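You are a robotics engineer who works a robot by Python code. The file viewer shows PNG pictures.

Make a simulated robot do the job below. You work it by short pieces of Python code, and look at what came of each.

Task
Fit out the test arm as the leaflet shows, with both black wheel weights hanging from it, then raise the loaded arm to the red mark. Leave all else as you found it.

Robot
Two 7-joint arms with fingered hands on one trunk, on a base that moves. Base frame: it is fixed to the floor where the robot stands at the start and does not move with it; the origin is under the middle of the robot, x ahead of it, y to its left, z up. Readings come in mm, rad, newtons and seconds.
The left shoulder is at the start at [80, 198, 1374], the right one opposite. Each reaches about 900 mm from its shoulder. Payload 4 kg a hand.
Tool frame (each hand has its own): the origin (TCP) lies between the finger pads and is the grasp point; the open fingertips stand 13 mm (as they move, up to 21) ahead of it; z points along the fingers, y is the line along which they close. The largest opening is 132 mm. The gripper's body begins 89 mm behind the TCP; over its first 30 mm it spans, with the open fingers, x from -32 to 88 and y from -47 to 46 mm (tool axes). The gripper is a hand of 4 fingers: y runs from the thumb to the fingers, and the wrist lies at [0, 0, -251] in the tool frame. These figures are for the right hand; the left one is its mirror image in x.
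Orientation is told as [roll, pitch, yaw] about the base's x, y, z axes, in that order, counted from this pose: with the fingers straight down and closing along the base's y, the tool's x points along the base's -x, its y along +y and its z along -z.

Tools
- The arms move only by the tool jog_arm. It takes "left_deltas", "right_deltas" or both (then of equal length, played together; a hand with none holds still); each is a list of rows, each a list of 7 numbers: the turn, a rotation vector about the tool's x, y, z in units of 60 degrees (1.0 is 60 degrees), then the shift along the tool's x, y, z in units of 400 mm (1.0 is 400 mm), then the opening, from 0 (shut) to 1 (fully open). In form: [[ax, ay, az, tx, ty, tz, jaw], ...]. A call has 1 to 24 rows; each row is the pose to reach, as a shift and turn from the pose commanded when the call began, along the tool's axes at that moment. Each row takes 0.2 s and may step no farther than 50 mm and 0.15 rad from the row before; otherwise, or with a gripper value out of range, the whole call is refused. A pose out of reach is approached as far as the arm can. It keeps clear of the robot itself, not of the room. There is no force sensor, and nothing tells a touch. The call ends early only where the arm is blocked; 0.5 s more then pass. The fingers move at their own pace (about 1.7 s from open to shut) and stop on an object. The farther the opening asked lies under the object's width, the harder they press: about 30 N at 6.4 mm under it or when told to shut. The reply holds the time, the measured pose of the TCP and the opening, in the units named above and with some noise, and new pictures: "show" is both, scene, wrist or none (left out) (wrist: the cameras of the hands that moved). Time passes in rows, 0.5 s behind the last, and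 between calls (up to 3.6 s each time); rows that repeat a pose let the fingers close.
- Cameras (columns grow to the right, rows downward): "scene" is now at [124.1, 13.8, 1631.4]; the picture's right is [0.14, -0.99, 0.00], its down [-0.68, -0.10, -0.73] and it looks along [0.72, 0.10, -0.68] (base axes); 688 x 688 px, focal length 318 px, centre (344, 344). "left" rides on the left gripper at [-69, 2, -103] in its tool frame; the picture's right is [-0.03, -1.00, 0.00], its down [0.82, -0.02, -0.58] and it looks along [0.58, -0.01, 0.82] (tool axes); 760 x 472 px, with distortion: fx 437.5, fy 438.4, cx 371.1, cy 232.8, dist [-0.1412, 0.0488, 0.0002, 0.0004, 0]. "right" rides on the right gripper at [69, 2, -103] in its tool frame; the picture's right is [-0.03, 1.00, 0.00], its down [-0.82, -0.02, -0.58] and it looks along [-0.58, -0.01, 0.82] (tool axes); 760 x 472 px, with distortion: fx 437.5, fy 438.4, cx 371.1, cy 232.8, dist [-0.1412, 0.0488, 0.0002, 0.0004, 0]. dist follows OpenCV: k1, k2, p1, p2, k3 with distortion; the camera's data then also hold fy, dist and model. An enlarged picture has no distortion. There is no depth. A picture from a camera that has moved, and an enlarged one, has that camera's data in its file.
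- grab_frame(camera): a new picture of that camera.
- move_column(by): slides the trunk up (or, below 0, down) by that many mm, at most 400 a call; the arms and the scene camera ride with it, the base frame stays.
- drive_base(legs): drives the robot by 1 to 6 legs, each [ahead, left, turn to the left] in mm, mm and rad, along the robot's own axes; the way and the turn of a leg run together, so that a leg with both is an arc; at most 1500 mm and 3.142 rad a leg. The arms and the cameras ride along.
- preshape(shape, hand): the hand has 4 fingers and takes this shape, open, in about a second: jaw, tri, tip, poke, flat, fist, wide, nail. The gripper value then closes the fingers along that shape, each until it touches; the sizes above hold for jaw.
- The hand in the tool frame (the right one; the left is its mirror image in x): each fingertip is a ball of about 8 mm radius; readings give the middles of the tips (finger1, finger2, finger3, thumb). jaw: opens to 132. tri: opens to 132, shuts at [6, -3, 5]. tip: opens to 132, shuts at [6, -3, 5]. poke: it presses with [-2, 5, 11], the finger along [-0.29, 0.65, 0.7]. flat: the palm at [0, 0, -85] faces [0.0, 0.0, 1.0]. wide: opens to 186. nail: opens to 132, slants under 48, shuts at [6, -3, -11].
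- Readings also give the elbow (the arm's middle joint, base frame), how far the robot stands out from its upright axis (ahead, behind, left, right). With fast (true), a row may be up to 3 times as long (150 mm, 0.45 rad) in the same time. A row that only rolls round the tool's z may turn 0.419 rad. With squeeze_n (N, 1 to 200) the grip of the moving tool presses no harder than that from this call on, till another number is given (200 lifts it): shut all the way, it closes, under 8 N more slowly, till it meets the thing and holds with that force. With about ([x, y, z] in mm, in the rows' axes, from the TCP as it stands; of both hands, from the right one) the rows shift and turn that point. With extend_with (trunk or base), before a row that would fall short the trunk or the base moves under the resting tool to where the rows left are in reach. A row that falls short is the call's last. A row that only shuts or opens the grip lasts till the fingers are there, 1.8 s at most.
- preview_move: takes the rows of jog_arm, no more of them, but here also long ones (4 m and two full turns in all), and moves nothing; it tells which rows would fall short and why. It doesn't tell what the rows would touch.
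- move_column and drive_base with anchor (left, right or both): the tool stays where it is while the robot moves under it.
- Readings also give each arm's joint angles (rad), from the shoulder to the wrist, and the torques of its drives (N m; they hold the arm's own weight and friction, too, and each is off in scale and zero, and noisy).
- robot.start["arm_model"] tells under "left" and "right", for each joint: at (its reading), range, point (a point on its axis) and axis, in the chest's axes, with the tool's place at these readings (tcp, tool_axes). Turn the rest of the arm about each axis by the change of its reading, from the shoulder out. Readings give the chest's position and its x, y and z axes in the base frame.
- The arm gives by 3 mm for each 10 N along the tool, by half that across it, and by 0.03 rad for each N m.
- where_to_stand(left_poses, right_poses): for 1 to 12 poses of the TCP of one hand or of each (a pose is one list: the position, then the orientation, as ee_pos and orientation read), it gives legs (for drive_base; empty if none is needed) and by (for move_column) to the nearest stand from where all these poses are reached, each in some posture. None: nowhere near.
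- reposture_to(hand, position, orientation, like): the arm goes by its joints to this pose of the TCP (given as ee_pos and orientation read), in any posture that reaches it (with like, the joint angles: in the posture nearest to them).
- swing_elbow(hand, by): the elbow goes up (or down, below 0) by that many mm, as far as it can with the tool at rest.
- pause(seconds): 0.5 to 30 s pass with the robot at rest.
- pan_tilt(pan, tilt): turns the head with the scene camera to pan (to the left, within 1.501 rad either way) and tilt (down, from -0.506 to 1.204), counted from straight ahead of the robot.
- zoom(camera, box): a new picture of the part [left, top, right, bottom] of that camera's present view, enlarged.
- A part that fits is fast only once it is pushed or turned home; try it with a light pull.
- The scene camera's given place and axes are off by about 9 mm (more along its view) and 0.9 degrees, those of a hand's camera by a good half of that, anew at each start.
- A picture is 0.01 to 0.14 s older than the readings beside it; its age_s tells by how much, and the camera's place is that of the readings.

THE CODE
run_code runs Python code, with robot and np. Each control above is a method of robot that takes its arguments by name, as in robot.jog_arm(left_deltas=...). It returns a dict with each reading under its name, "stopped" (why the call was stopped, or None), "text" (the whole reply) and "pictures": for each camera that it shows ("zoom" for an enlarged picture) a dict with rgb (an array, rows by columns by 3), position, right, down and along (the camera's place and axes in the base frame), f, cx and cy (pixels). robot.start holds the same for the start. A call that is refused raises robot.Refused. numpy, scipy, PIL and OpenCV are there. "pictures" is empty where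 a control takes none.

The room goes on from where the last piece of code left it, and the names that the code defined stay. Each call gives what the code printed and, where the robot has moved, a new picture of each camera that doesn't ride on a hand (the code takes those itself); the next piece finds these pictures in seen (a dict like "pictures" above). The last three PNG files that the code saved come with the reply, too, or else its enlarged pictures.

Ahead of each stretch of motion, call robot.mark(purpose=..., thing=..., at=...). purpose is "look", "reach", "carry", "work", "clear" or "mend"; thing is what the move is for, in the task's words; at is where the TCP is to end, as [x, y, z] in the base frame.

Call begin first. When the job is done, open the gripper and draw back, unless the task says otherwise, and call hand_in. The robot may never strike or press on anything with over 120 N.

Request:
begin()

```text
The code runs in /workdir/runs/start0.
clock: 0.0
left_ee_pos: [238.5, 212.7, 986.0]
left_orientation: [0.0, 0.0, 0.001]
left_grip_width: 131.9
left_shape: jaw
left_fingertips: [[-17.9, 74.2, 4.9], [17.8, 73.6, 4.6], [18.3, -74.1, 4.5], [-17.8, -74.4, 4.6]]
left_joint angles: [0.091, -1.161, 1.068, 2.122, 1.955, 2.742, -2.848]
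left_joint torques: [-0.04, -2.03, 6.8, 3.67, -0.03, 0.02, 0.04]
left_elbow: [-55.5, 185.7, 1134.8]
right_ee_pos: [637.4, -41.5, 1126.7]
right_orientation: [0.001, -0.001, 0.0]
right_grip_width: 132.1
right_shape: jaw
right_fingertips: [[17.1, 73.2, 5.5], [-18.1, 74.1, 5.0], [-17.7, -74.0, 4.2], [17.9, -74.4, 5.1]]
right_joint angles: [-0.274, 0.763, 0.747, 0.515, 1.967, 2.728, 0.67]
right_joint torques: [-1.92, 23.96, 15.79, 7.28, 0.1, -0.21, 0.13]
right_elbow: [354.9, -121.1, 1276.7]
trunk travel left (down, up): [-783.0, 57.0]
robot x, y, heading: [2.5, -2.1, 0.003]
stands out: [698.0, 275.0, 296.0, 281.0]
chest position: [3.0, 0.8, 1374.3]
chest axes: [[1.0, 0.0, -0.0018], [0.0, 1.0, -0.0005], [0.0018, 0.0005, 1.0]]
head pan, tilt: [0.141, 0.752]
at 0 s; pictures: scene
```

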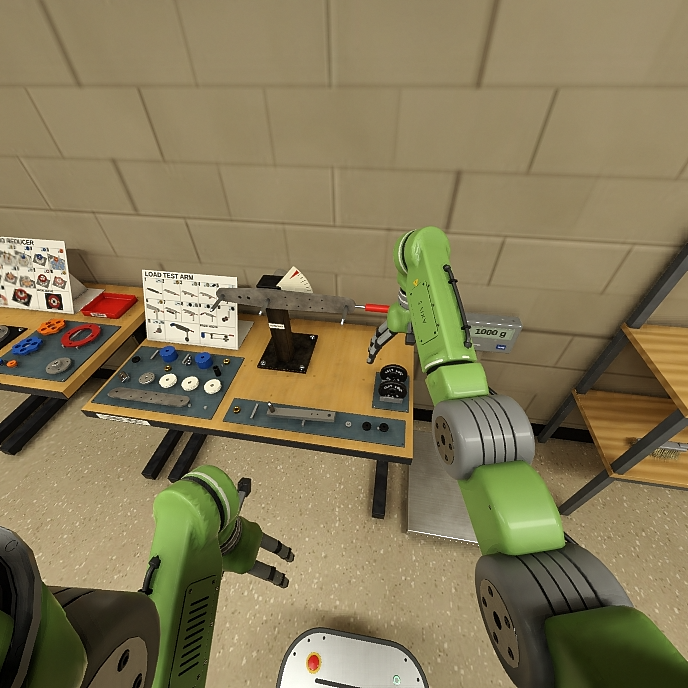

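```python
from PIL import Image
import os
print(os.getcwd())
print(robot.start.keys())
def save(p,name):
    Image.fromarray(p['rgb']).save(name)
def zoom(cam,box,name):
    r=robot.zoom(camera=cam,box=box)
    p=r['pictures']['zoom']
    save(p,name)
    return p
p=zoom('scene',[135,255,245,365],'a1.png')
print({k:v for k,v in p.items() if k!='rgb'},p['rgb'].shape)
p2=zoom('scene',[80,300,260,480],'a2.png')
p3=zoom('scene',[200,240,430,470],'a3.png')
```

```text
/workdir/runs/start0
dict_keys(['stopped', 'text', 'clock', 'left_ee_pos', 'left_orientation', 'left_grip_width', 'left_shape', 'left_fingertips', 'left_joint angles', 'left_joint torques', 'left_elbow', 'right_ee_pos', 'right_orientation', 'right_grip_width', 'right_shape', 'right_fingertips', 'right_joint angles', 'right_joint torques', 'right_elbow', 'trunk travel left (down, up)', 'robot x, y, heading', 'stands out', 'chest position', 'chest axes', 'head pan, tilt', 'pictures', 'arm_model'])
{'position': array([ 124.1,   13.8, 1631.4]), 'right': array([ 1.414e-01, -9.900e-01,  2.000e-04]), 'down': array([-0.678 , -0.097 , -0.7286]), 'along': array([ 0.7213,  0.1028, -0.6849]), 'f': 1988.4, 'cx': 1307.2, 'cy': 556.7, 'age_s': 0.095} (688, 688, 3)
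at 0 s; pictures: a1.png, a2.png, a3.png
```

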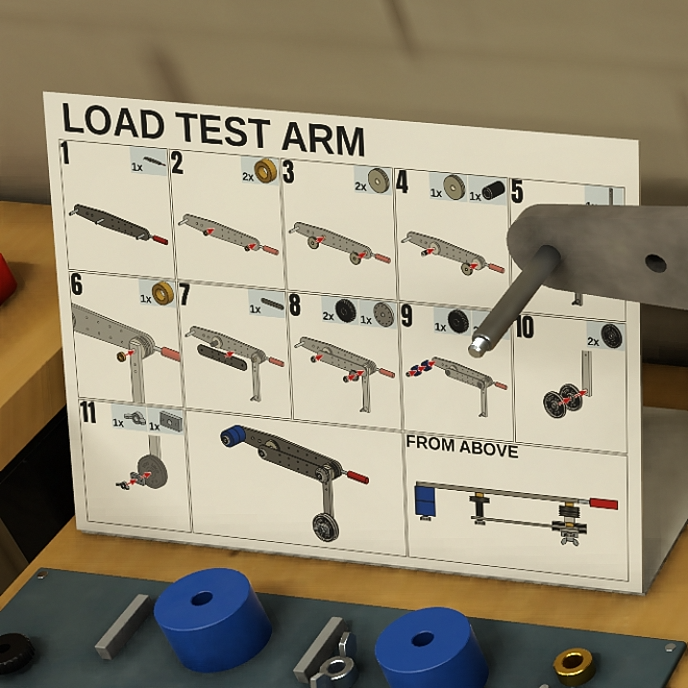

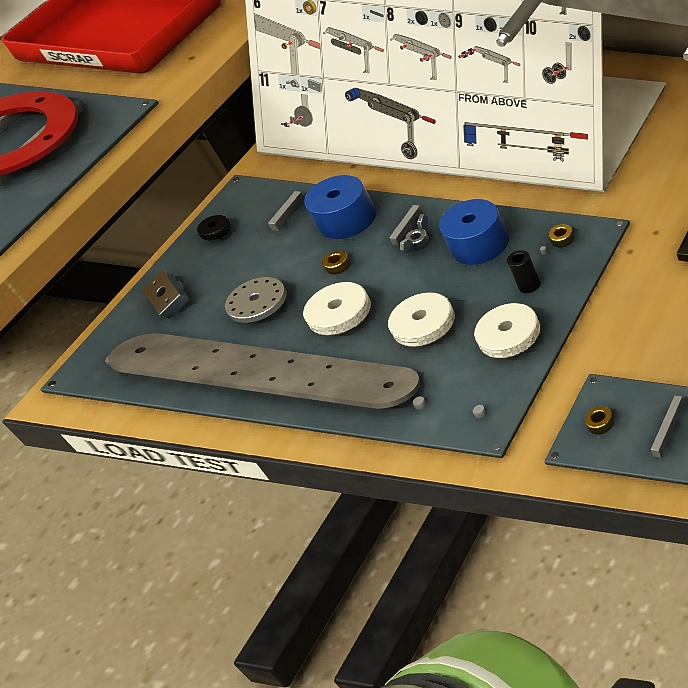

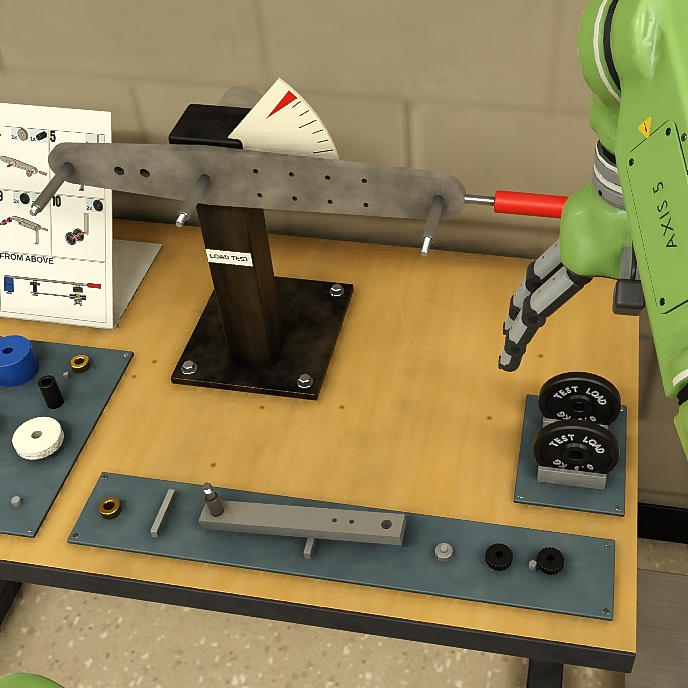

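```python
p=zoom('scene',[140,272,192,324],'a1.png')
p=zoom('scene',[186,275,238,327],'a2.png')
p=zoom('scene',[143,303,243,353],'a3.png')
print(robot.start['arm_model'])
```

```text
{'left': {'at': [0.09128, -1.16152, 1.06727, 2.12267, 1.95442, 2.74278, -2.8489], 'range': [[-1.8675, 1.8675], [-1.15192, 2.16421], [-0.45379, 1.65806], [0.03491, 2.56563], [-2.86234, 2.86234], [-2.86234, 2.86234], [-3.00197, 3.00197]], 'point': [[77.4, 196.8, 100.4], [77.6, 196.9, 0.4], [-75.7, 182.9, -66.7], [-55.4, 184.8, -237.3], [47.6, 194.2, -226.3], [232.8, 211.1, -134.2], [233.0, 211.2, -204.2]], 'axis': [[-0.0018, -0.0005, 1.0], [0.0911, -0.9958, -0.0003], [0.0911, -0.9958, -0.0003], [0.0911, -0.9958, -0.0003], [-0.8925, -0.0815, -0.4436], [-0.8306, 0.2493, 0.4979], [-0.003, -0.001, 1.0]], 'slides': [False, False, False, False, False, False, False], 'tcp': [233.6, 211.4, -385.6], 'tool_axes': [[-1.0, 0.0, -0.003], [-0.0001, 1.0, 0.001], [0.003, 0.001, -1.0]]}, 'right': {'at': [-0.27419, 0.76271, 0.74683, 0.51417, 1.96751, 2.7283, 0.67108], 'range': [[-1.8675, 1.8675], [-1.15192, 2.16421], [-0.45379, 1.65806], [0.03491, 2.56563], [-2.86234, 2.86234], [-2.86234, 2.86234], [-3.00197, 3.00197]], 'point': [[77.4, -198.2, 100.2], [77.6, -198.2, 0.2], [189.5, -166.7, -121.0], [352.9, -120.8, -95.1], [452.6, -92.7, -84.6], [632.0, -42.3, 6.5], [632.2, -42.2, -63.5]], 'axis': [[0.0018, 0.0005, -1.0], [0.2707, -0.9627, 0.0], [0.2707, -0.9627, 0.0], [0.2707, -0.9627, 0.0], [0.8649, 0.2432, 0.4391], [0.6796, 0.5387, -0.4979], [0.0027, 0.0007, -1.0]], 'slides': [False, False, False, False, False, False, False], 'tcp': [632.7, -42.1, -244.8], 'tool_axes': [[-1.0, 0.0001, -0.0027], [0.0001, 1.0, 0.0007], [0.0027, 0.0007, -1.0]]}}
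at 0 s; pictures: a1.png, a2.png, a3.png
```

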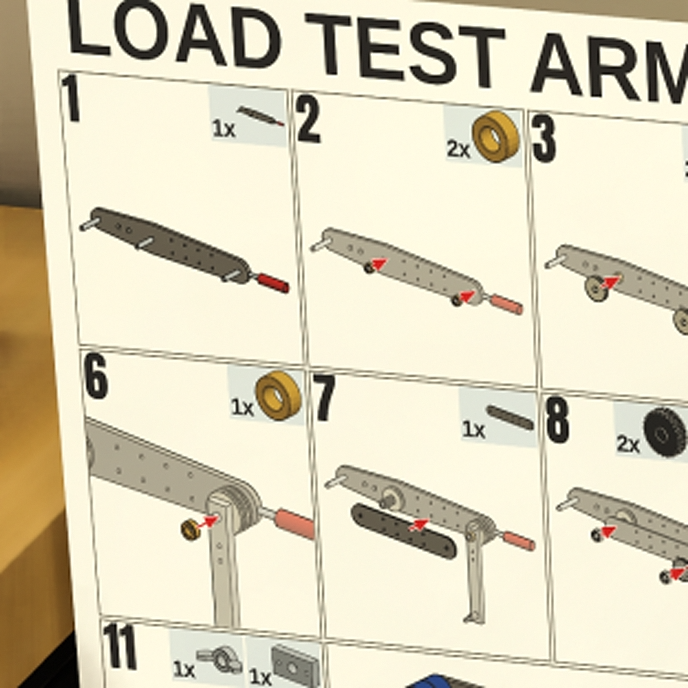

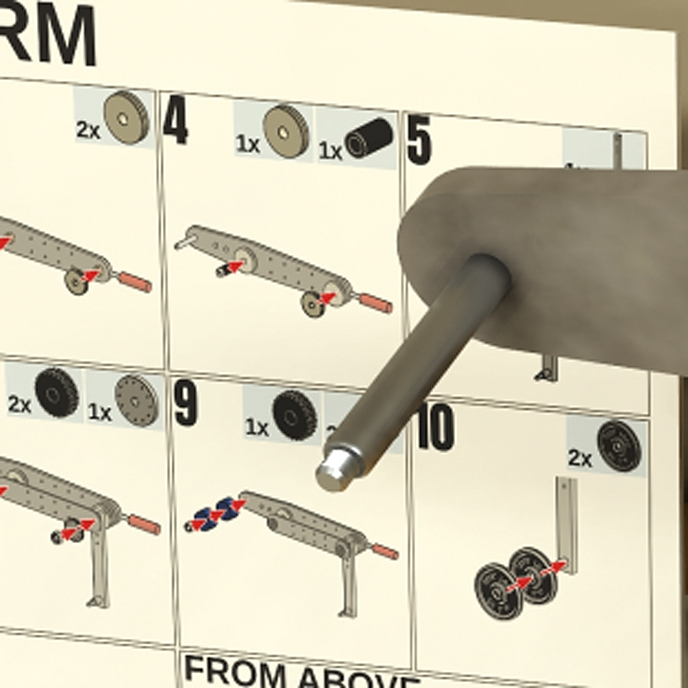

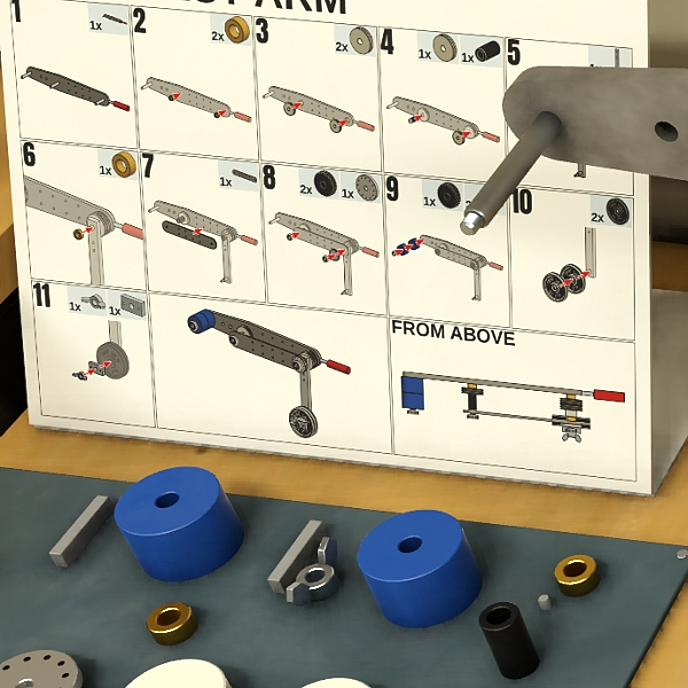

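```python
for c in ['left','right']:
    r=robot.grab_frame(camera=c)
    p=r['pictures'][c]
    save(p,c+'.png')
    print({k:v for k,v in p.items() if k!='rgb'})
```

```text
{'position': array([ 306.8,  213.4, 1091. ]), 'right': array([ 0.0253, -0.9997, -0.0019]), 'down': array([-0.816 , -0.0217,  0.5777]), 'along': array([-0.5776, -0.0131, -0.8162]), 'f': 437.5, 'cx': 371.1, 'cy': 232.8, 'fy': 438.4, 'dist': array([-0.1412,  0.0488,  0.0002,  0.0004,  0.    ]), 'model': 'radial', 'age_s': 0.084}
{'position': array([ 566.7,  -39. , 1229.2]), 'right': array([ 0.0245,  0.9997, -0.0013]), 'down': array([ 0.8163, -0.0192,  0.5774]), 'along': array([ 0.5772, -0.0151, -0.8165]), 'f': 437.5, 'cx': 371.1, 'cy': 232.8, 'fy': 438.4, 'dist': array([-0.1412,  0.0488,  0.0002,  0.0004,  0.    ]), 'model': 'radial', 'age_s': 0.102}
at 0 s; pictures: left.png, right.png
```

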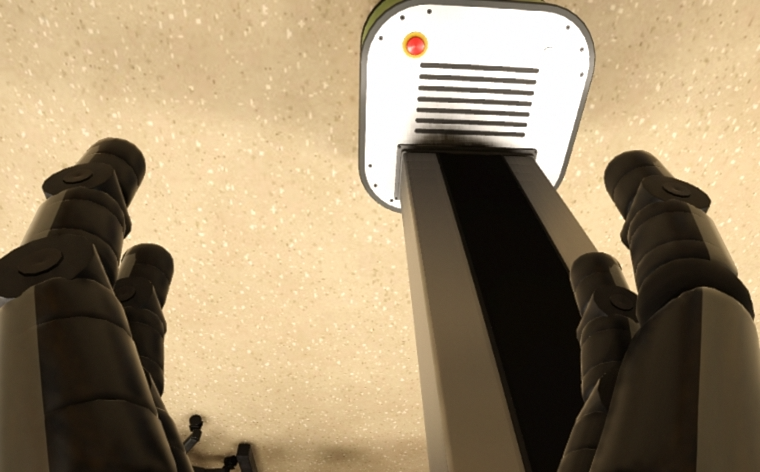

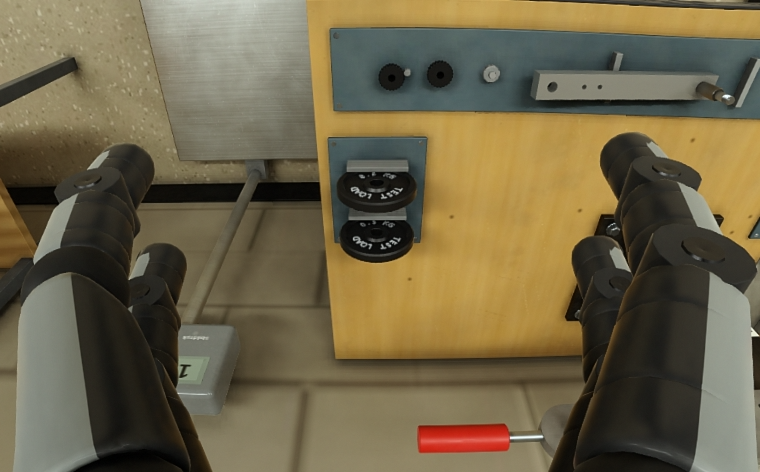

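```python
import time
p=zoom('scene',[192,312,240,352],'a1.png')
p=zoom('scene',[145,315,200,350],'a2.png')
p=zoom('scene',[100,345,170,415],'a3.png')
```

```text
at 0 s; pictures: a1.png, a2.png, a3.png
```

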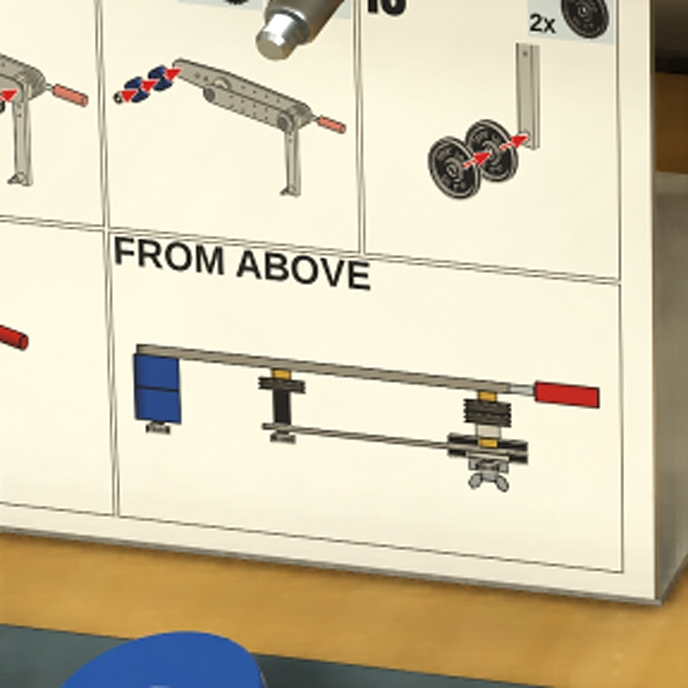

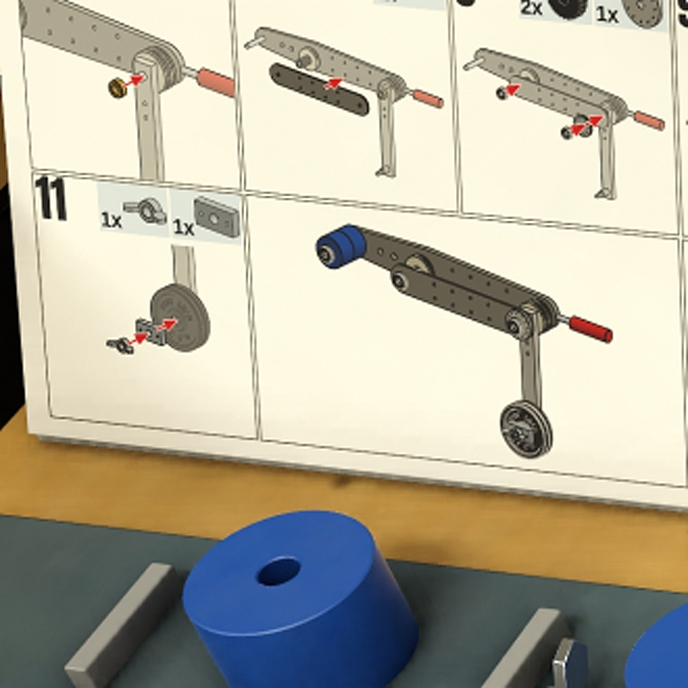

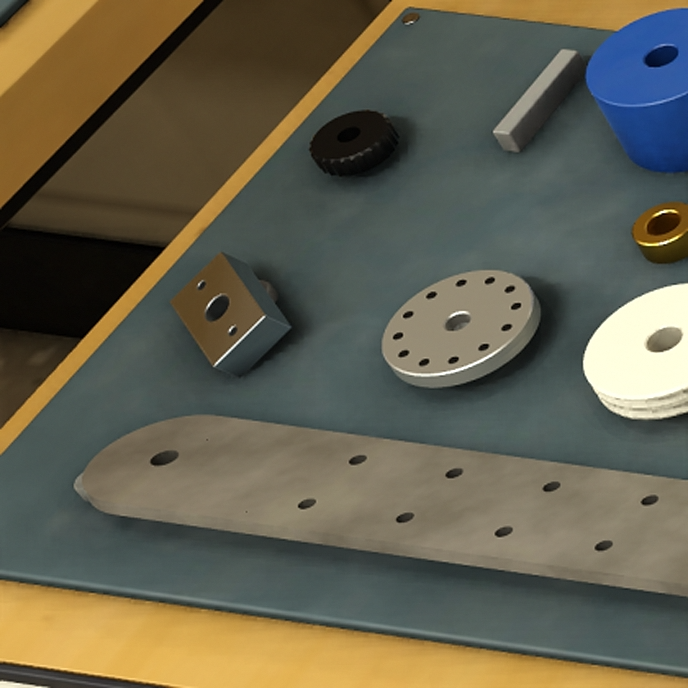

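```python
p=zoom('right',[360,30,530,130],'a1.png')
p=zoom('right',[510,30,760,140],'a2.png')
p=zoom('right',[310,130,450,270],'a3.png')
```

```text
at 0 s; pictures: a1.png, a2.png, a3.png
```

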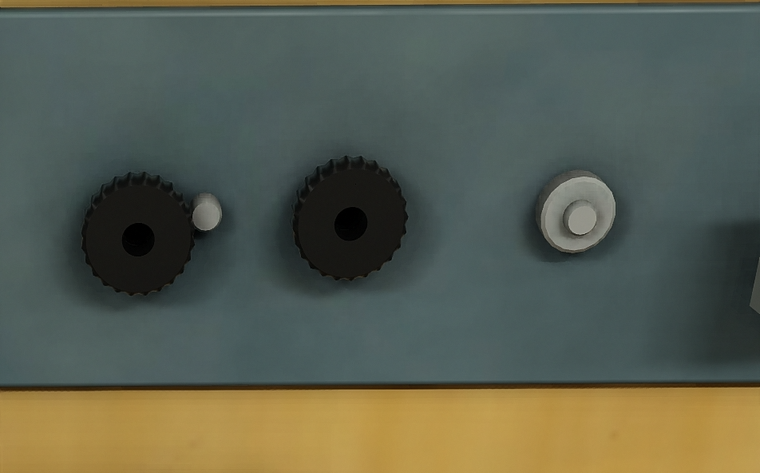

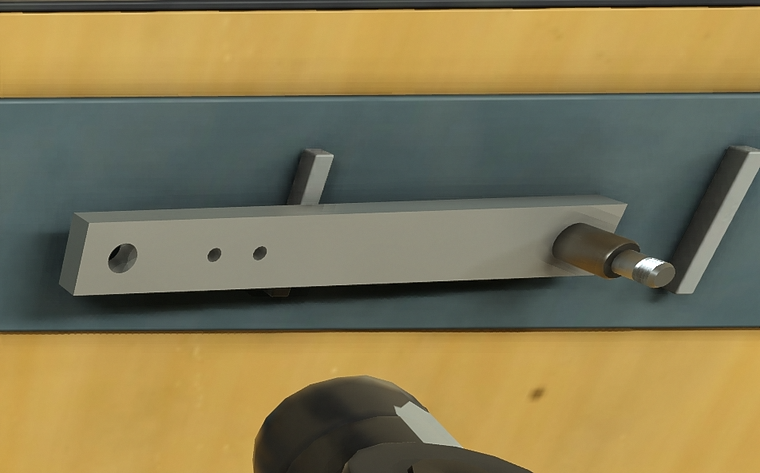

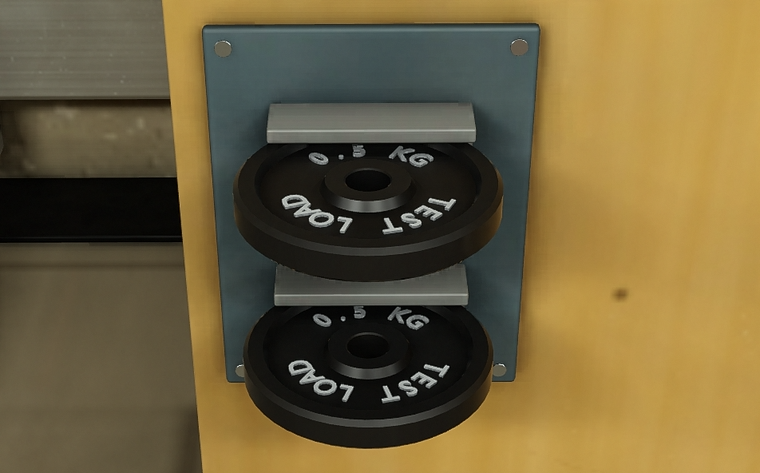

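```python
import cv2, pickle
from scipy.spatial.transform import Rotation as Rot
from scipy.optimize import least_squares
np.set_printoptions(precision=2,suppress=True,linewidth=160)
def ray(p,u,v):
    if 'dist' in p and p['dist'] is not None and np.any(np.array(p['dist'])!=0):
        K=np.array([[p['f'],0,p['cx']],[0,p.get('fy',p['f']),p['cy']],[0,0,1]])
        xy=cv2.undistortPointsIter(np.array([[[u,v]]],float),K,np.array(p['dist'],float),None,None,(3,50,1e-9))[0,0]
        x,y=xy
    else:
        x=(u-p['cx'])/p['f'];y=(v-p['cy'])/p.get('fy',p['f'])
    d=np.array(p['right'])*x+np.array(p['down'])*y+np.array(p['along'])
    return np.array(p['position'],float),d/np.linalg.norm(d)
def proj(p,X):
    X=np.atleast_2d(np.array(X,float))-np.array(p['position'])
    x=X@p['right']/(X@p['along']);y=X@p['down']/(X@p['along'])
    if 'dist' in p and p['dist'] is not None:
        k1,k2,p1,p2,k3=p['dist'];r2=x*x+y*y
        s=1+k1*r2+k2*r2*r2+k3*r2**3
        x,y=x*s+2*p1*x*y+p2*(r2+2*x*x),y*s+p1*(r2+2*y*y)+2*p2*x*y
    return np.squeeze(np.stack([p['cx']+p['f']*x,p['cy']+p.get('fy',p['f'])*y],1))
def onz(p,u,v,z):
    o,d=ray(p,u,v);return o+d*(z-o[2])/d[2]
def tri(obs):
    A=np.zeros((3,3));b=np.zeros(3);R=[]
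    for p,u,v in obs:
        o,d=ray(p,u,v);M=np.eye(3)-np.outer(d,d);A+=M;b+=M@o;R.append((o,M))
    X=np.linalg.solve(A,b)
    return X,np.array([np.linalg.norm(M@(X-o)) for o,M in R])
P={}
def zoom(cam,box,name):
    r=robot.zoom(camera=cam,box=[float(b) for b in box])
    p=r['pictures']['zoom']
    save(p,name+'.png');P[name]=p
    return p
zoom('scene',[205,255,320,370],'s0_arm1')
zoom('scene',[305,260,420,375],'s0_arm2')
zoom('scene',[305,345,420,460],'s0_front')
```

```text
at 0 s; pictures: s0_arm1.png, s0_arm2.png, s0_front.png
```

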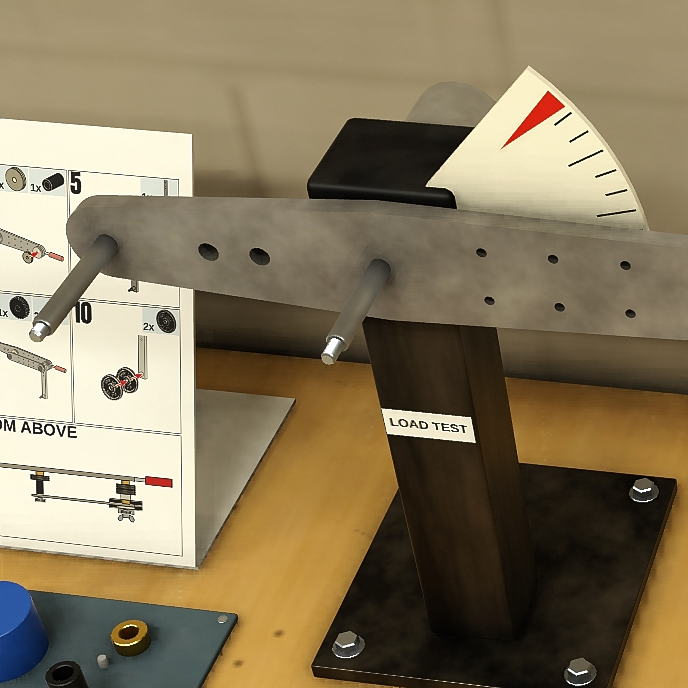

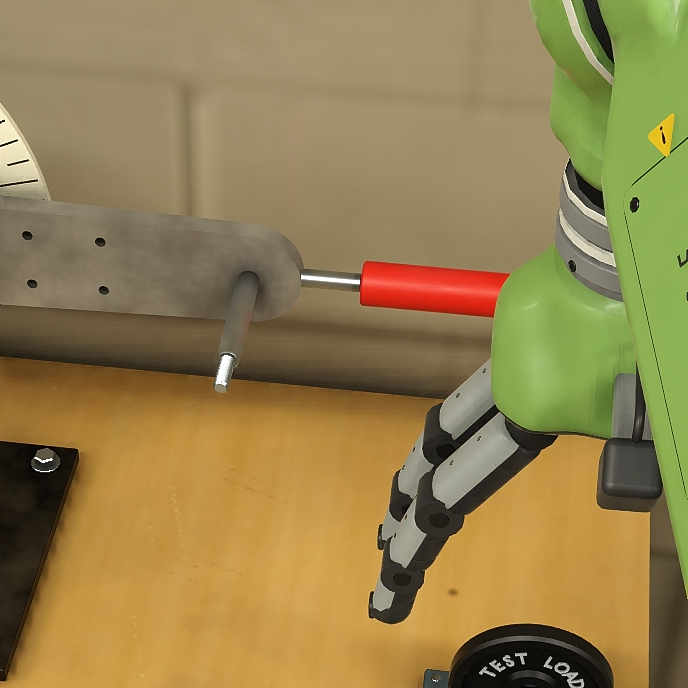

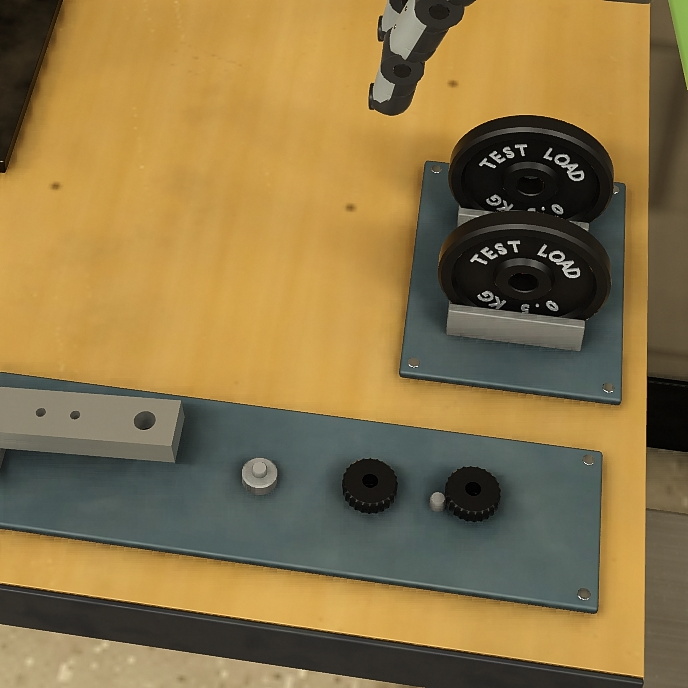

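```python
zoom('scene',[215,345,330,460],'s0_front2')
zoom('scene',[135,325,250,440],'s0_mat1')
zoom('scene',[78,325,193,440],'s0_mat2')
```

```text
at 0 s; pictures: s0_front2.png, s0_mat1.png, s0_mat2.png
```

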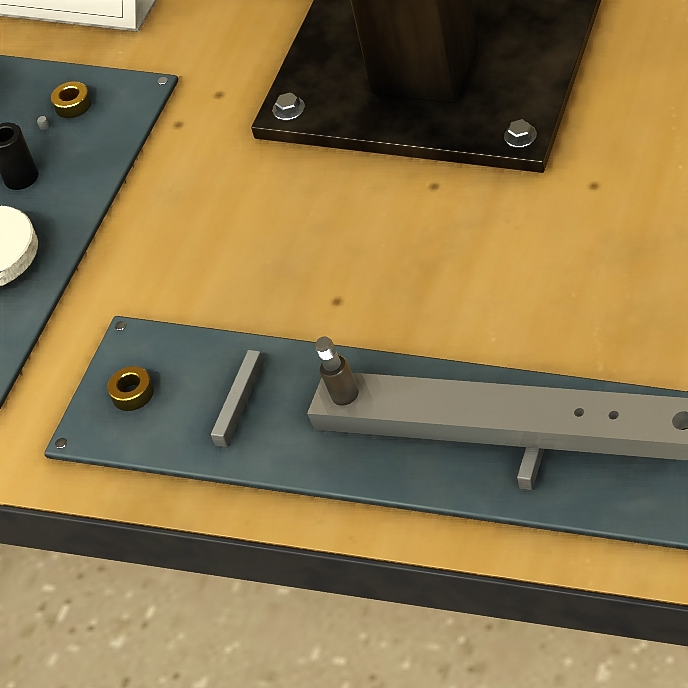

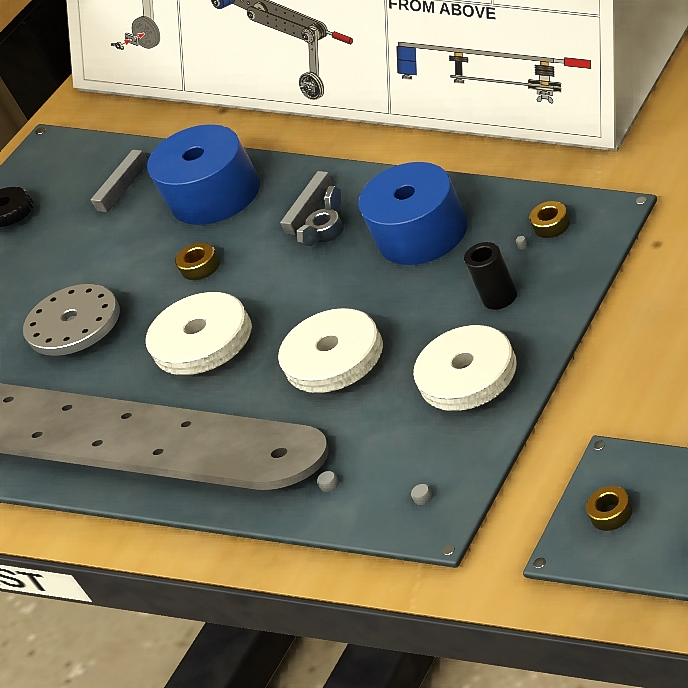

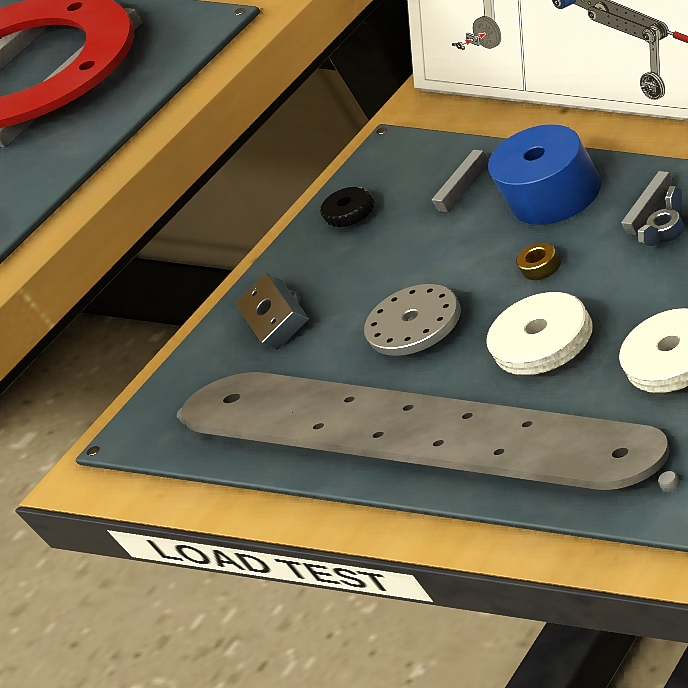

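```python
zoom('right',[290,0,550,280],'r0_a')
zoom('right',[500,0,760,160],'r0_b')
zoom('right',[400,340,612,472],'r0_c')
```

```text
at 0 s; pictures: r0_a.png, r0_b.png, r0_c.png
```

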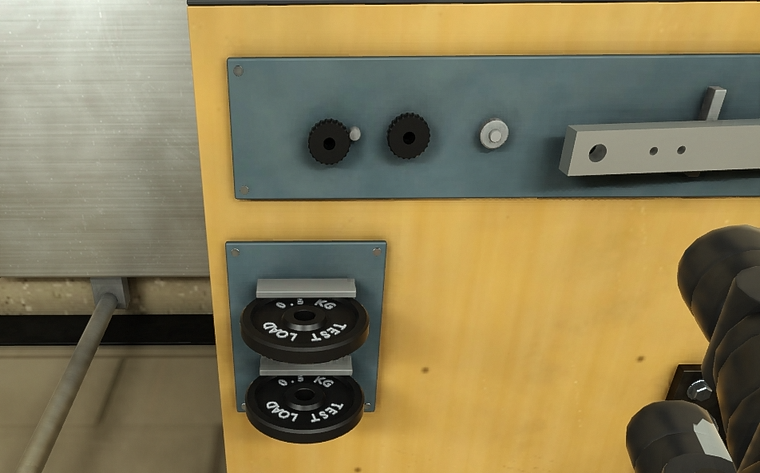

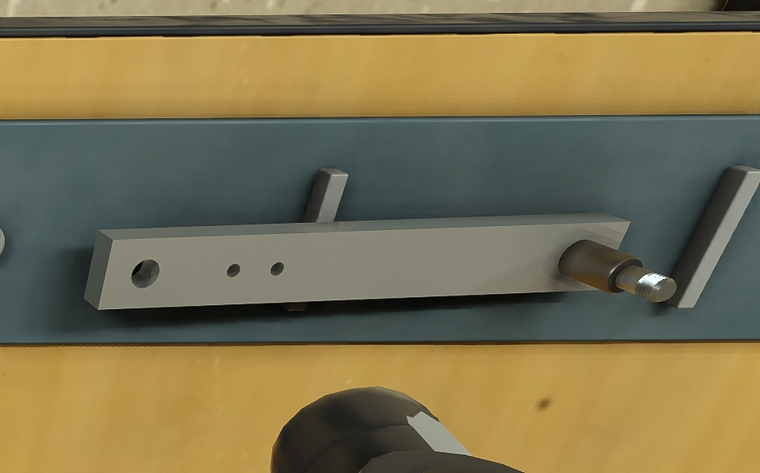

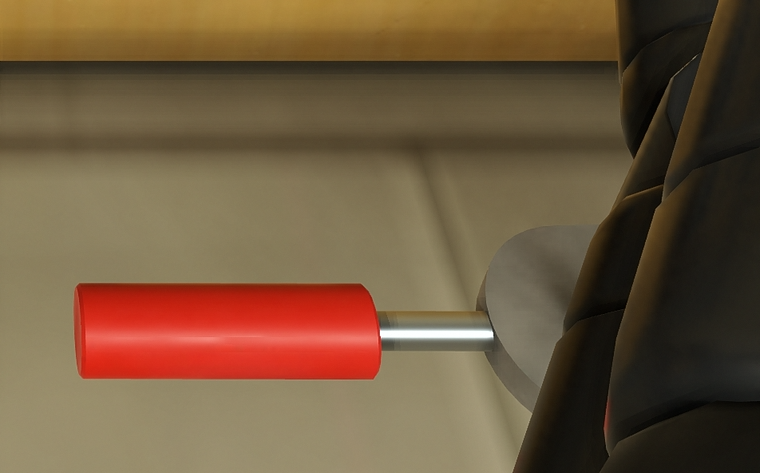

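```python
S=P['s0_front'];S2=P['s0_front2'];Ra=P['r0_a'];Rb=P['r0_b'];Rc=P['r0_c']
pairs={
'mat_fr':[(S,583.5,594),(Ra,238.5,71)],
'mat_br':[(S,588,459.5),(Ra,245,189.5)],
'wmat_fl':[(S,413.5,362.5),(Ra,377.5,251)],
'wmat_fr':[(S,608.5,387.5),(Ra,236.5,251.5)],
'knot1':[(S,350,207),(Ra,425,370)],
'knot2':[(S,55.5,186),(Ra,640.5,358.5)],
'knot3':[(S,452.5,83.5),(Ra,357.5,469.5)],
'knot4':[(S2,336,301),(Rb,544,403)],
'nutR':[(S,473,488),(Ra,329.5,144)],
'nutL':[(S,370,480.5),(Ra,409,136.5)],
'peg':[(S,259.5,467),(Ra,495.5,135.5)],
'hhole':[(S,145,420.5),(Ra,597.5,153)],
'htip':[(S2,323.5,343.5),(Rb,663,290)],
'w1':[(S,523,282),(Ra,304,316)],
'w2':[(S,531,185),(Ra,304.5,395.5)],
'handle':[(P['s0_arm2'],361,283),(Rc,380,331)],
}
for k,o in pairs.items():
    X,e=tri(o);print(k,X,e)
```

```text
mat_fr [659.87 -88.73 713.52] [7.94 7.94]
mat_br [739.24 -89.49 719.7 ] [8.24 8.24]
wmat_fl [777.5    9.49 742.37] [7.06 7.06]
wmat_fr [786.41 -99.63 723.38] [8.9 8.9]
knot1 [870.74  52.38 761.77] [4.67 4.67]
knot2 [876.78 232.81 743.19] [3.05 3.05]
knot3 [922.4   -2.47 821.63] [3.11 3.11]
knot4 [779.39 369.17 729.19] [3.52 3.52]
nutR [701.38 -27.13 738.81] [7.55 7.55]
nutL [695.42  26.92 744.64] [6.77 6.77]
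peg [695.57  85.53 745.22] [6.05 6.05]
hhole [701.52 147.5  767.91] [5.61 5.61]
htip [705.8  342.91 792.25] [4.1 4.1]
w1 [808.21 -46.27 785.28] [7.12 7.12]
w2 [855.39 -46.63 815.53] [7.17 7.17]
handle [ 898.3    61.51 1052.19] [4.04 4.04]
at 0 s; pictures: none, as the robot has not moved
```

```python
M1=P['s0_mat1'];M2=P['s0_mat2'];A1=P['s0_arm1'];A2=P['s0_arm2']
zt=740
for n,p,u,v,h in [('bushA',M1,548,212,10),('bushB',M1,195,255,10),('bushC',M1,608,500,10),('sleeve',M1,482,253,35),('w1',M1,195,326,20),('w2',M1,327,343,20),('w3',M1,462,360,20),
 ('blue1',M1,193,153,35),('blue2',M1,404,192,35),('wing',M1,323,218,10),('perf',M1,69,316,15),('nut3',M2,345,202,10),('rect',M2,264,307,15),('plL',M2,232,398,15),('plR',M2,620,452,15),
 ('matFL',M2,93,451,0),('matBL',M2,381,130,0),('matBR',M1,640,200,0),('matFR',M1,448,550,0),('leafL',M1,73,90,0),('leafR',M1,614,147,0),('tblFL',M2,17,509,0),('tblFR',S,643,680,0),
 ('baseFL',S2,252,138,0),('baseFR',S2,544,171,0),('nutR',S,473,488,10),('nutL',S,370,480,10),('hhole',S,145,420,25),('fm_fr',S,583.5,594,0),('fm_fl',S2,61,443,0)]:
    print(n,onz(p,u,v,zt+h))
for n,p,u,v in [('pinL0',A1,105,247),('pinL1',A1,36,334),('pinM0',A1,378,270),('pinM1',A1,328,357),('pinR0',A2,247,282),('pinR1',A2,221,387)]:
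    print(n,onz(p,u,v,1050))
AM=robot.start['arm_model']
def fk(hand,q,full=False):
    m=AM[hand];R=np.eye(3);t=np.zeros(3);pts=[];axs=[]
    for i in range(7):
        a=np.array(m['axis'][i]);a=a/np.linalg.norm(a);p=np.array(m['point'][i])
        pts.append(R@p+t);axs.append(R@a)
        Ri=Rot.from_rotvec(a*(q[i]-m['at'][i])).as_matrix()
        t=t+R@(p-Ri@p);R=R@Ri
    T=np.array(m['tool_axes']).T
    if full: return R@np.array(m['tcp'])+t,R@T,np.array(pts),np.array(axs)
    return R@np.array(m['tcp'])+t,R@T
R0=np.diag([-1.,1,-1])
def o2R(o): return Rot.from_euler('xyz',o).as_matrix()@R0
def R2o(R): return Rot.from_matrix(R@R0.T).as_euler('xyz')
print(fk('left',robot.start['left_joint angles']))
```

```text
bushA [897.44 579.02 750.  ]
bushB [830.59 782.9  750.  ]
bushC [691.09 455.57 750.  ]
sleeve [836.87 588.73 775.  ]
w1 [769.   743.06 760.  ]
w2 [767.81 658.48 760.  ]
w3 [766.89 573.56 760.  ]
blue1 [893.17 810.43 775.  ]
blue2 [879.26 659.87 775.  ]
wing [872.02 719.23 750.  ]
perf [769.28 826.89 755.  ]
nut3 [856.28 929.81 750.  ]
rect [763.37 918.84 755.  ]
plL [696.87 892.36 755.  ]
plR [692.67 649.84 755.  ]
matFL [660.14 961.35 740.  ]
matBL [930.69 957.75 740.  ]
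matBR [925.03 530.41 740.  ]
matFR [653.54 534.99 740.  ]
leafL [971.02 959.19 740.  ]
leafR [970.01 566.19 740.  ]
tblFL [617.84 975.17 740.  ]
tblFR [ 601.2  -123.01  740.  ]
baseFL [884.46 454.64 740.  ]
baseFR [883.5  265.27 740.  ]
nutR [691.81 -33.76 750.  ]
nutL [688.93  20.74 750.  ]
hhole [699.11 143.58 765.  ]
fm_fr [643.95 -93.48 740.  ]
fm_fl [652.91 481.76 740.  ]
pinL0 [ 900.9   514.37 1050.  ]
pinL1 [ 823.87  517.02 1050.  ]
pinM0 [ 901.26  364.3  1050.  ]
pinM1 [ 826.63  365.71 1050.  ]
pinR0 [ 899.64  117.33 1050.  ]
pinR1 [ 815.22  118.25 1050.  ]
(array([ 234.  ,  211.42, -385.49]), array([[-1., -0.,  0.],
       [ 0.,  1.,  0.],
       [-0.,  0., -1.]]))
at 0 s; pictures: none, as the robot has not moved
```

```python
def ik(hand,pos,R,q0,it=60,mid_gain=0.05):
    rg=np.array(AM[hand]['range']);q=np.array(q0,float);mid=rg.mean(1);hw=(rg[:,1]-rg[:,0])/2
    for k in range(it):
        t,Rr,pts,axs=fk(hand,q,True)
        e=np.r_[(pos-t)/300,Rot.from_matrix(R@Rr.T).as_rotvec()]
        J=np.r_[(np.cross(axs,t-pts)/300).T,axs.T]
        if np.linalg.norm(e)>0.4: e=e*0.4/np.linalg.norm(e)
        Jp=J.T@np.linalg.inv(J@J.T+1e-3*np.eye(6))
        g=-((q-mid)/hw)**3*mid_gain*(1 if k<it-10 else 0)
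        q=np.clip(q+Jp@e+(np.eye(7)-Jp@J)@g,rg[:,0],rg[:,1])
    t,Rr=fk(hand,q)
    err=np.linalg.norm(pos-t)+300*np.linalg.norm(Rot.from_matrix(R@Rr.T).as_rotvec())
    return q,err,np.min(np.minimum(q-rg[:,0],rg[:,1]-q))
def Rdown(yaw): return o2R([0,0,yaw])
def Rfwd(roll):  # tool z = +X ; roll=0: tool x = -Z, tool y=+Y
    return Rot.from_rotvec([roll,0,0]).as_matrix()@Rot.from_rotvec([0,-np.pi/2,0]).as_matrix()@R0
print(Rfwd(0))
qs={'left':[np.array(x) for x in ([0,0.3,0.7,1.0,1.9,2.4,0],[0,0.3,0.7,1.0,-1.9,-2.4,0],[0,-0.5,1,1.5,0.5,0.5,0],[0,-0.5,1,1.5,-0.5,-0.5,0])]}
qs['right']=qs['left']
for bx,by,cz in [(200,400,1200),(250,400,1200),(250,400,1280),(200,400,1120),(280,420,1250)]:
    c=np.array([bx,by,cz]);print('stand',c)
    for hand,pos,R in [('left',[897,579,745],Rdown(np.pi)),('left',[856,930,745],Rdown(np.pi)),('left',[695,770,750],Rdown(np.pi/2)),('left',[770,365,1050],Rfwd(np.pi)),('left',[895,117,1050],Rfwd(np.pi)),('left',[770,515,1050],Rfwd(np.pi)),('left',[770,117,860],Rfwd(np.pi)),
        ('right',[692,-34,745],Rdown(0)),('right',[691,456,745],Rdown(0)),('right',[770,117,1050],Rfwd(0)),('right',[770,365,1050],Rfwd(0)),('right',[860,-46,790],o2R([0,-0.9,0])),('right',[770,117,860],o2R([0,-0.9,0]))]:
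        res=[ik(hand,np.array(pos)-c,R,q0) for q0 in qs[hand]]
        res.sort(key=lambda r:(r[1]>1,-r[2] if r[1]<=1 else r[1]))
        print('  ',hand,pos,res[0][0],'err %.1f margin %.2f'%res[0][1:])
```

```text
[[-0.  0.  1.]
 [ 0.  1.  0.]
 [-1.  0. -0.]]
stand [ 200  400 1200]
   left [897, 579, 745] [-0.03  1.32 -0.25  0.25  2.68  1.57  1.14] err 6.9 margin 0.18
   left [856, 930, 745] [ 0.59  1.47 -0.26  0.2  -2.86  1.73  0.39] err 450.1 margin 0.00
   left [695, 770, 750] [ 0.39 -0.05  0.96  0.91  2.3   2.31 -1.24] err 0.0 margin 0.56
   left [770, 365, 1050] [-0.77 -0.35  0.87  1.62 -0.77 -1.08 -0.46] err 0.0 margin 0.79
   left [895, 117, 1050] [-0.92  0.91  0.14  0.65 -1.18 -1.08  0.13] err 0.0 margin 0.60
   left [770, 515, 1050] [-0.33 -0.64  0.9   1.88 -0.36 -0.77 -0.92] err 0.0 margin 0.52
   left [770, 117, 860] [-1.11  0.73  0.02  0.55 -1.33 -1.33  0.67] err 0.0 margin 0.47
   right [692, -34, 745] [ 0.52  0.08  0.86  0.85  0.81 -2.25 -1.28] err 0.0 margin 0.61
   right [691, 456, 745] [-0.55  0.06  1.08  0.55  0.71 -2.09 -0.31] err 0.0 margin 0.51
   right [770, 117, 1050] [ 0.34 -0.59  0.85  1.92  0.76 -0.79 -1.82] err 0.0 margin 0.56
   right [770, 365, 1050] [-0.6  -0.5   0.89  1.77 -0.64 -0.94 -0.62] err 0.0 margin 0.65
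   right [860, -46, 790] [ 0.57  0.03  0.78  0.89  0.85 -1.13 -1.98] err 0.0 margin 0.86
   right [770, 117, 860] [ 0.28 -0.49  0.88  1.65  0.63 -1.38 -1.45] err 0.0 margin 0.66
stand [ 250  400 1200]
   left [897, 579, 745] [-0.03  0.7   0.19  0.79  0.71 -2.09 -0.83] err 0.0 margin 0.64
   left [856, 930, 745] [ 0.56  1.31 -0.25  0.27  0.46 -1.58 -1.67] err 12.6 margin 0.21
   left [695, 770, 750] [ 0.44 -0.26  1.07  1.05  2.26  2.37 -1.33] err 0.0 margin 0.50
   left [770, 365, 1050] [-0.88 -0.37  0.73  1.84 -0.78 -1.21 -0.42] err 0.0 margin 0.72
   left [895, 117, 1050] [-0.99  0.7   0.31  0.8  -1.09 -1.18  0.04] err 0.0 margin 0.76
   left [770, 515, 1050] [-0.41 -0.75  0.81  2.09 -0.45 -0.81 -0.82] err 0.0 margin 0.41
   left [770, 117, 860] [-1.19  0.55  0.15  0.68 -1.24 -1.42  0.61] err 0.0 margin 0.61
   right [692, -34, 745] [ 0.57 -0.13  0.99  0.97  0.85 -2.32 -1.29] err 0.0 margin 0.54
   right [691, 456, 745] [-0.61 -0.17  1.23  0.66  0.74 -2.14 -0.22] err 0.0 margin 0.43
   right [770, 117, 1050] [ 0.42 -0.65  0.68  2.16  0.87 -0.86 -1.86] err 0.0 margin 0.40
   right [770, 365, 1050] [-0.71 -0.6   0.83  1.94 -0.7  -1.05 -0.53] err 0.0 margin 0.55
   right [860, -46, 790] [ 0.64 -0.16  0.87  1.02  0.91 -1.21 -1.99] err 0.0 margin 0.78
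   right [770, 117, 860] [ 0.33 -0.62  0.83  1.84  0.68 -1.41 -1.48] err 0.0 margin 0.53
stand [ 250  400 1280]
   left [897, 579, 745] [-0.03  0.84  0.01  0.54  0.51 -1.67 -1.03] err 0.0 margin 0.46
   left [856, 930, 745] [ 0.56  1.24 -0.42  0.45  2.75  1.48  0.59] err 50.7 margin 0.03
   left [695, 770, 750] [ 0.44 -0.15  0.74  1.11  2.42  2.11 -1.16] err 0.0 margin 0.45
   left [770, 365, 1050] [-0.88 -0.44  0.68  1.7  -0.98 -1.1  -0.17] err 0.0 margin 0.71
   left [895, 117, 1050] [-0.99  0.74  0.18  0.66 -1.25 -1.16  0.31] err 0.0 margin 0.62
   left [770, 515, 1050] [-0.41 -0.73  0.64  2.   -0.77 -0.6  -0.56] err 0.0 margin 0.42
   left [770, 117, 860] [-1.19  0.82 -0.18  0.42  0.96  1.46 -3.  ] err 23.0 margin 0.00
   right [692, -34, 745] [ 0.58 -0.01  0.65  1.04  0.7  -2.07 -1.45] err 0.0 margin 0.79
   right [691, 456, 745] [-0.61  0.24  0.15  1.37  0.77 -2.19 -0.19] err 0.0 margin 0.60
   right [770, 117, 1050] [ 0.42 -0.54  0.33  2.18  1.02 -0.66 -2.17] err 0.0 margin 0.38
   right [770, 365, 1050] [-0.71 -0.6   0.66  1.86 -0.94 -0.91 -0.29] err 0.0 margin 0.56
   right [860, -46, 790] [ 0.64 -0.09  0.73  0.87  0.93 -0.99 -2.23] err 0.0 margin 0.77
   right [770, 117, 860] [ 0.33 -0.6   0.69  1.73  0.62 -1.13 -1.66] err 0.0 margin 0.55
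stand [ 200  400 1120]
   left [897, 579, 745] [-0.03  1.04  0.09  0.55  0.7  -2.08 -0.84] err 0.0 margin 0.51
   left [856, 930, 745] [ 0.52  1.34 -0.17  0.37  0.55 -1.84 -1.53] err 41.5 margin 0.28
   left [695, 770, 750] [ 0.39 -0.1   1.3   0.72  2.15  2.51 -1.38] err 0.0 margin 0.35
   left [770, 365, 1050] [-0.77 -0.27  1.01  1.63 -0.6  -1.22 -0.63] err 0.0 margin 0.65
   left [895, 117, 1050] [-0.92  0.91  0.27  0.7  -1.03 -1.12 -0.09] err 0.0 margin 0.66
   left [770, 515, 1050] [-0.33 -0.54  1.03  1.92 -0.15 -1.04 -1.01] err 0.0 margin 0.61
   left [770, 117, 860] [-1.11  0.51  0.32  0.77 -1.19 -1.3   0.33] err 0.0 margin 0.73
   right [692, -34, 745] [ 0.52  0.04  1.18  0.69  0.95 -2.46 -1.13] err 0.0 margin 0.40
   right [691, 456, 745] [-0.55  0.06  1.27  0.52  0.87 -2.34 -0.15] err 0.0 margin 0.39
   right [770, 117, 1050] [ 0.34 -0.54  1.04  1.91  0.72 -1.04 -1.58] err 0.0 margin 0.61
   right [770, 365, 1050] [-0.6  -0.42  1.03  1.79 -0.43 -1.14 -0.78] err 0.0 margin 0.63
   right [860, -46, 790] [ 0.57  0.    0.94  0.95  0.86 -1.33 -1.8 ] err 0.0 margin 0.72
   right [770, 117, 860] [ 0.28 -0.46  1.04  1.67  0.72 -1.66 -1.29] err 0.0 margin 0.62
stand [ 280  420 1250]
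   left [897, 579, 745] [-0.07  0.58  0.17  0.88  0.66 -2.   -0.84] err 0.0 margin 0.62
   left [856, 930, 745] [ 0.56  0.95 -0.02  0.46  0.51 -1.68 -1.62] err 0.0 margin 0.43
   left [695, 770, 750] [ 0.43 -0.34  0.9   1.23  2.33  2.25 -1.23] err 0.0 margin 0.53
   left [770, 365, 1050] [-1.   -0.44  0.72  1.75 -0.95 -1.26 -0.18] err 0.0 margin 0.71
   left [895, 117, 1050] [-1.05  0.71  0.26  0.69 -1.17 -1.24  0.24] err 0.0 margin 0.65
   left [770, 515, 1050] [-0.57 -0.77  0.64  2.12 -0.79 -0.8  -0.48] err 0.0 margin 0.38
   left [770, 117, 860] [-1.26  0.99 -0.24  0.25 -1.29 -1.55  1.05] err 8.6 margin 0.21
   right [692, -34, 745] [ 0.65 -0.13  0.82  1.05  0.76 -2.18 -1.46] err 0.0 margin 0.69
   right [691, 456, 745] [-0.61  0.05  0.34  1.48  2.24  2.38  1.28] err 0.0 margin 0.48
   right [770, 117, 1050] [ 0.58 -0.61  0.4   2.26  1.18 -0.86 -2.15] err 0.0 margin 0.31
   right [770, 365, 1050] [-0.73 -0.7   0.67  2.03 -0.87 -0.97 -0.36] err 0.0 margin 0.45
   right [860, -46, 790] [ 0.72 -0.16  0.79  0.99  0.98 -1.14 -2.18] err 0.0 margin 0.82
   right [770, 117, 860] [ 0.45 -0.67  0.71  1.85  0.75 -1.28 -1.7 ] err 0.0 margin 0.48
at 0 s; pictures: none, as the robot has not moved
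```

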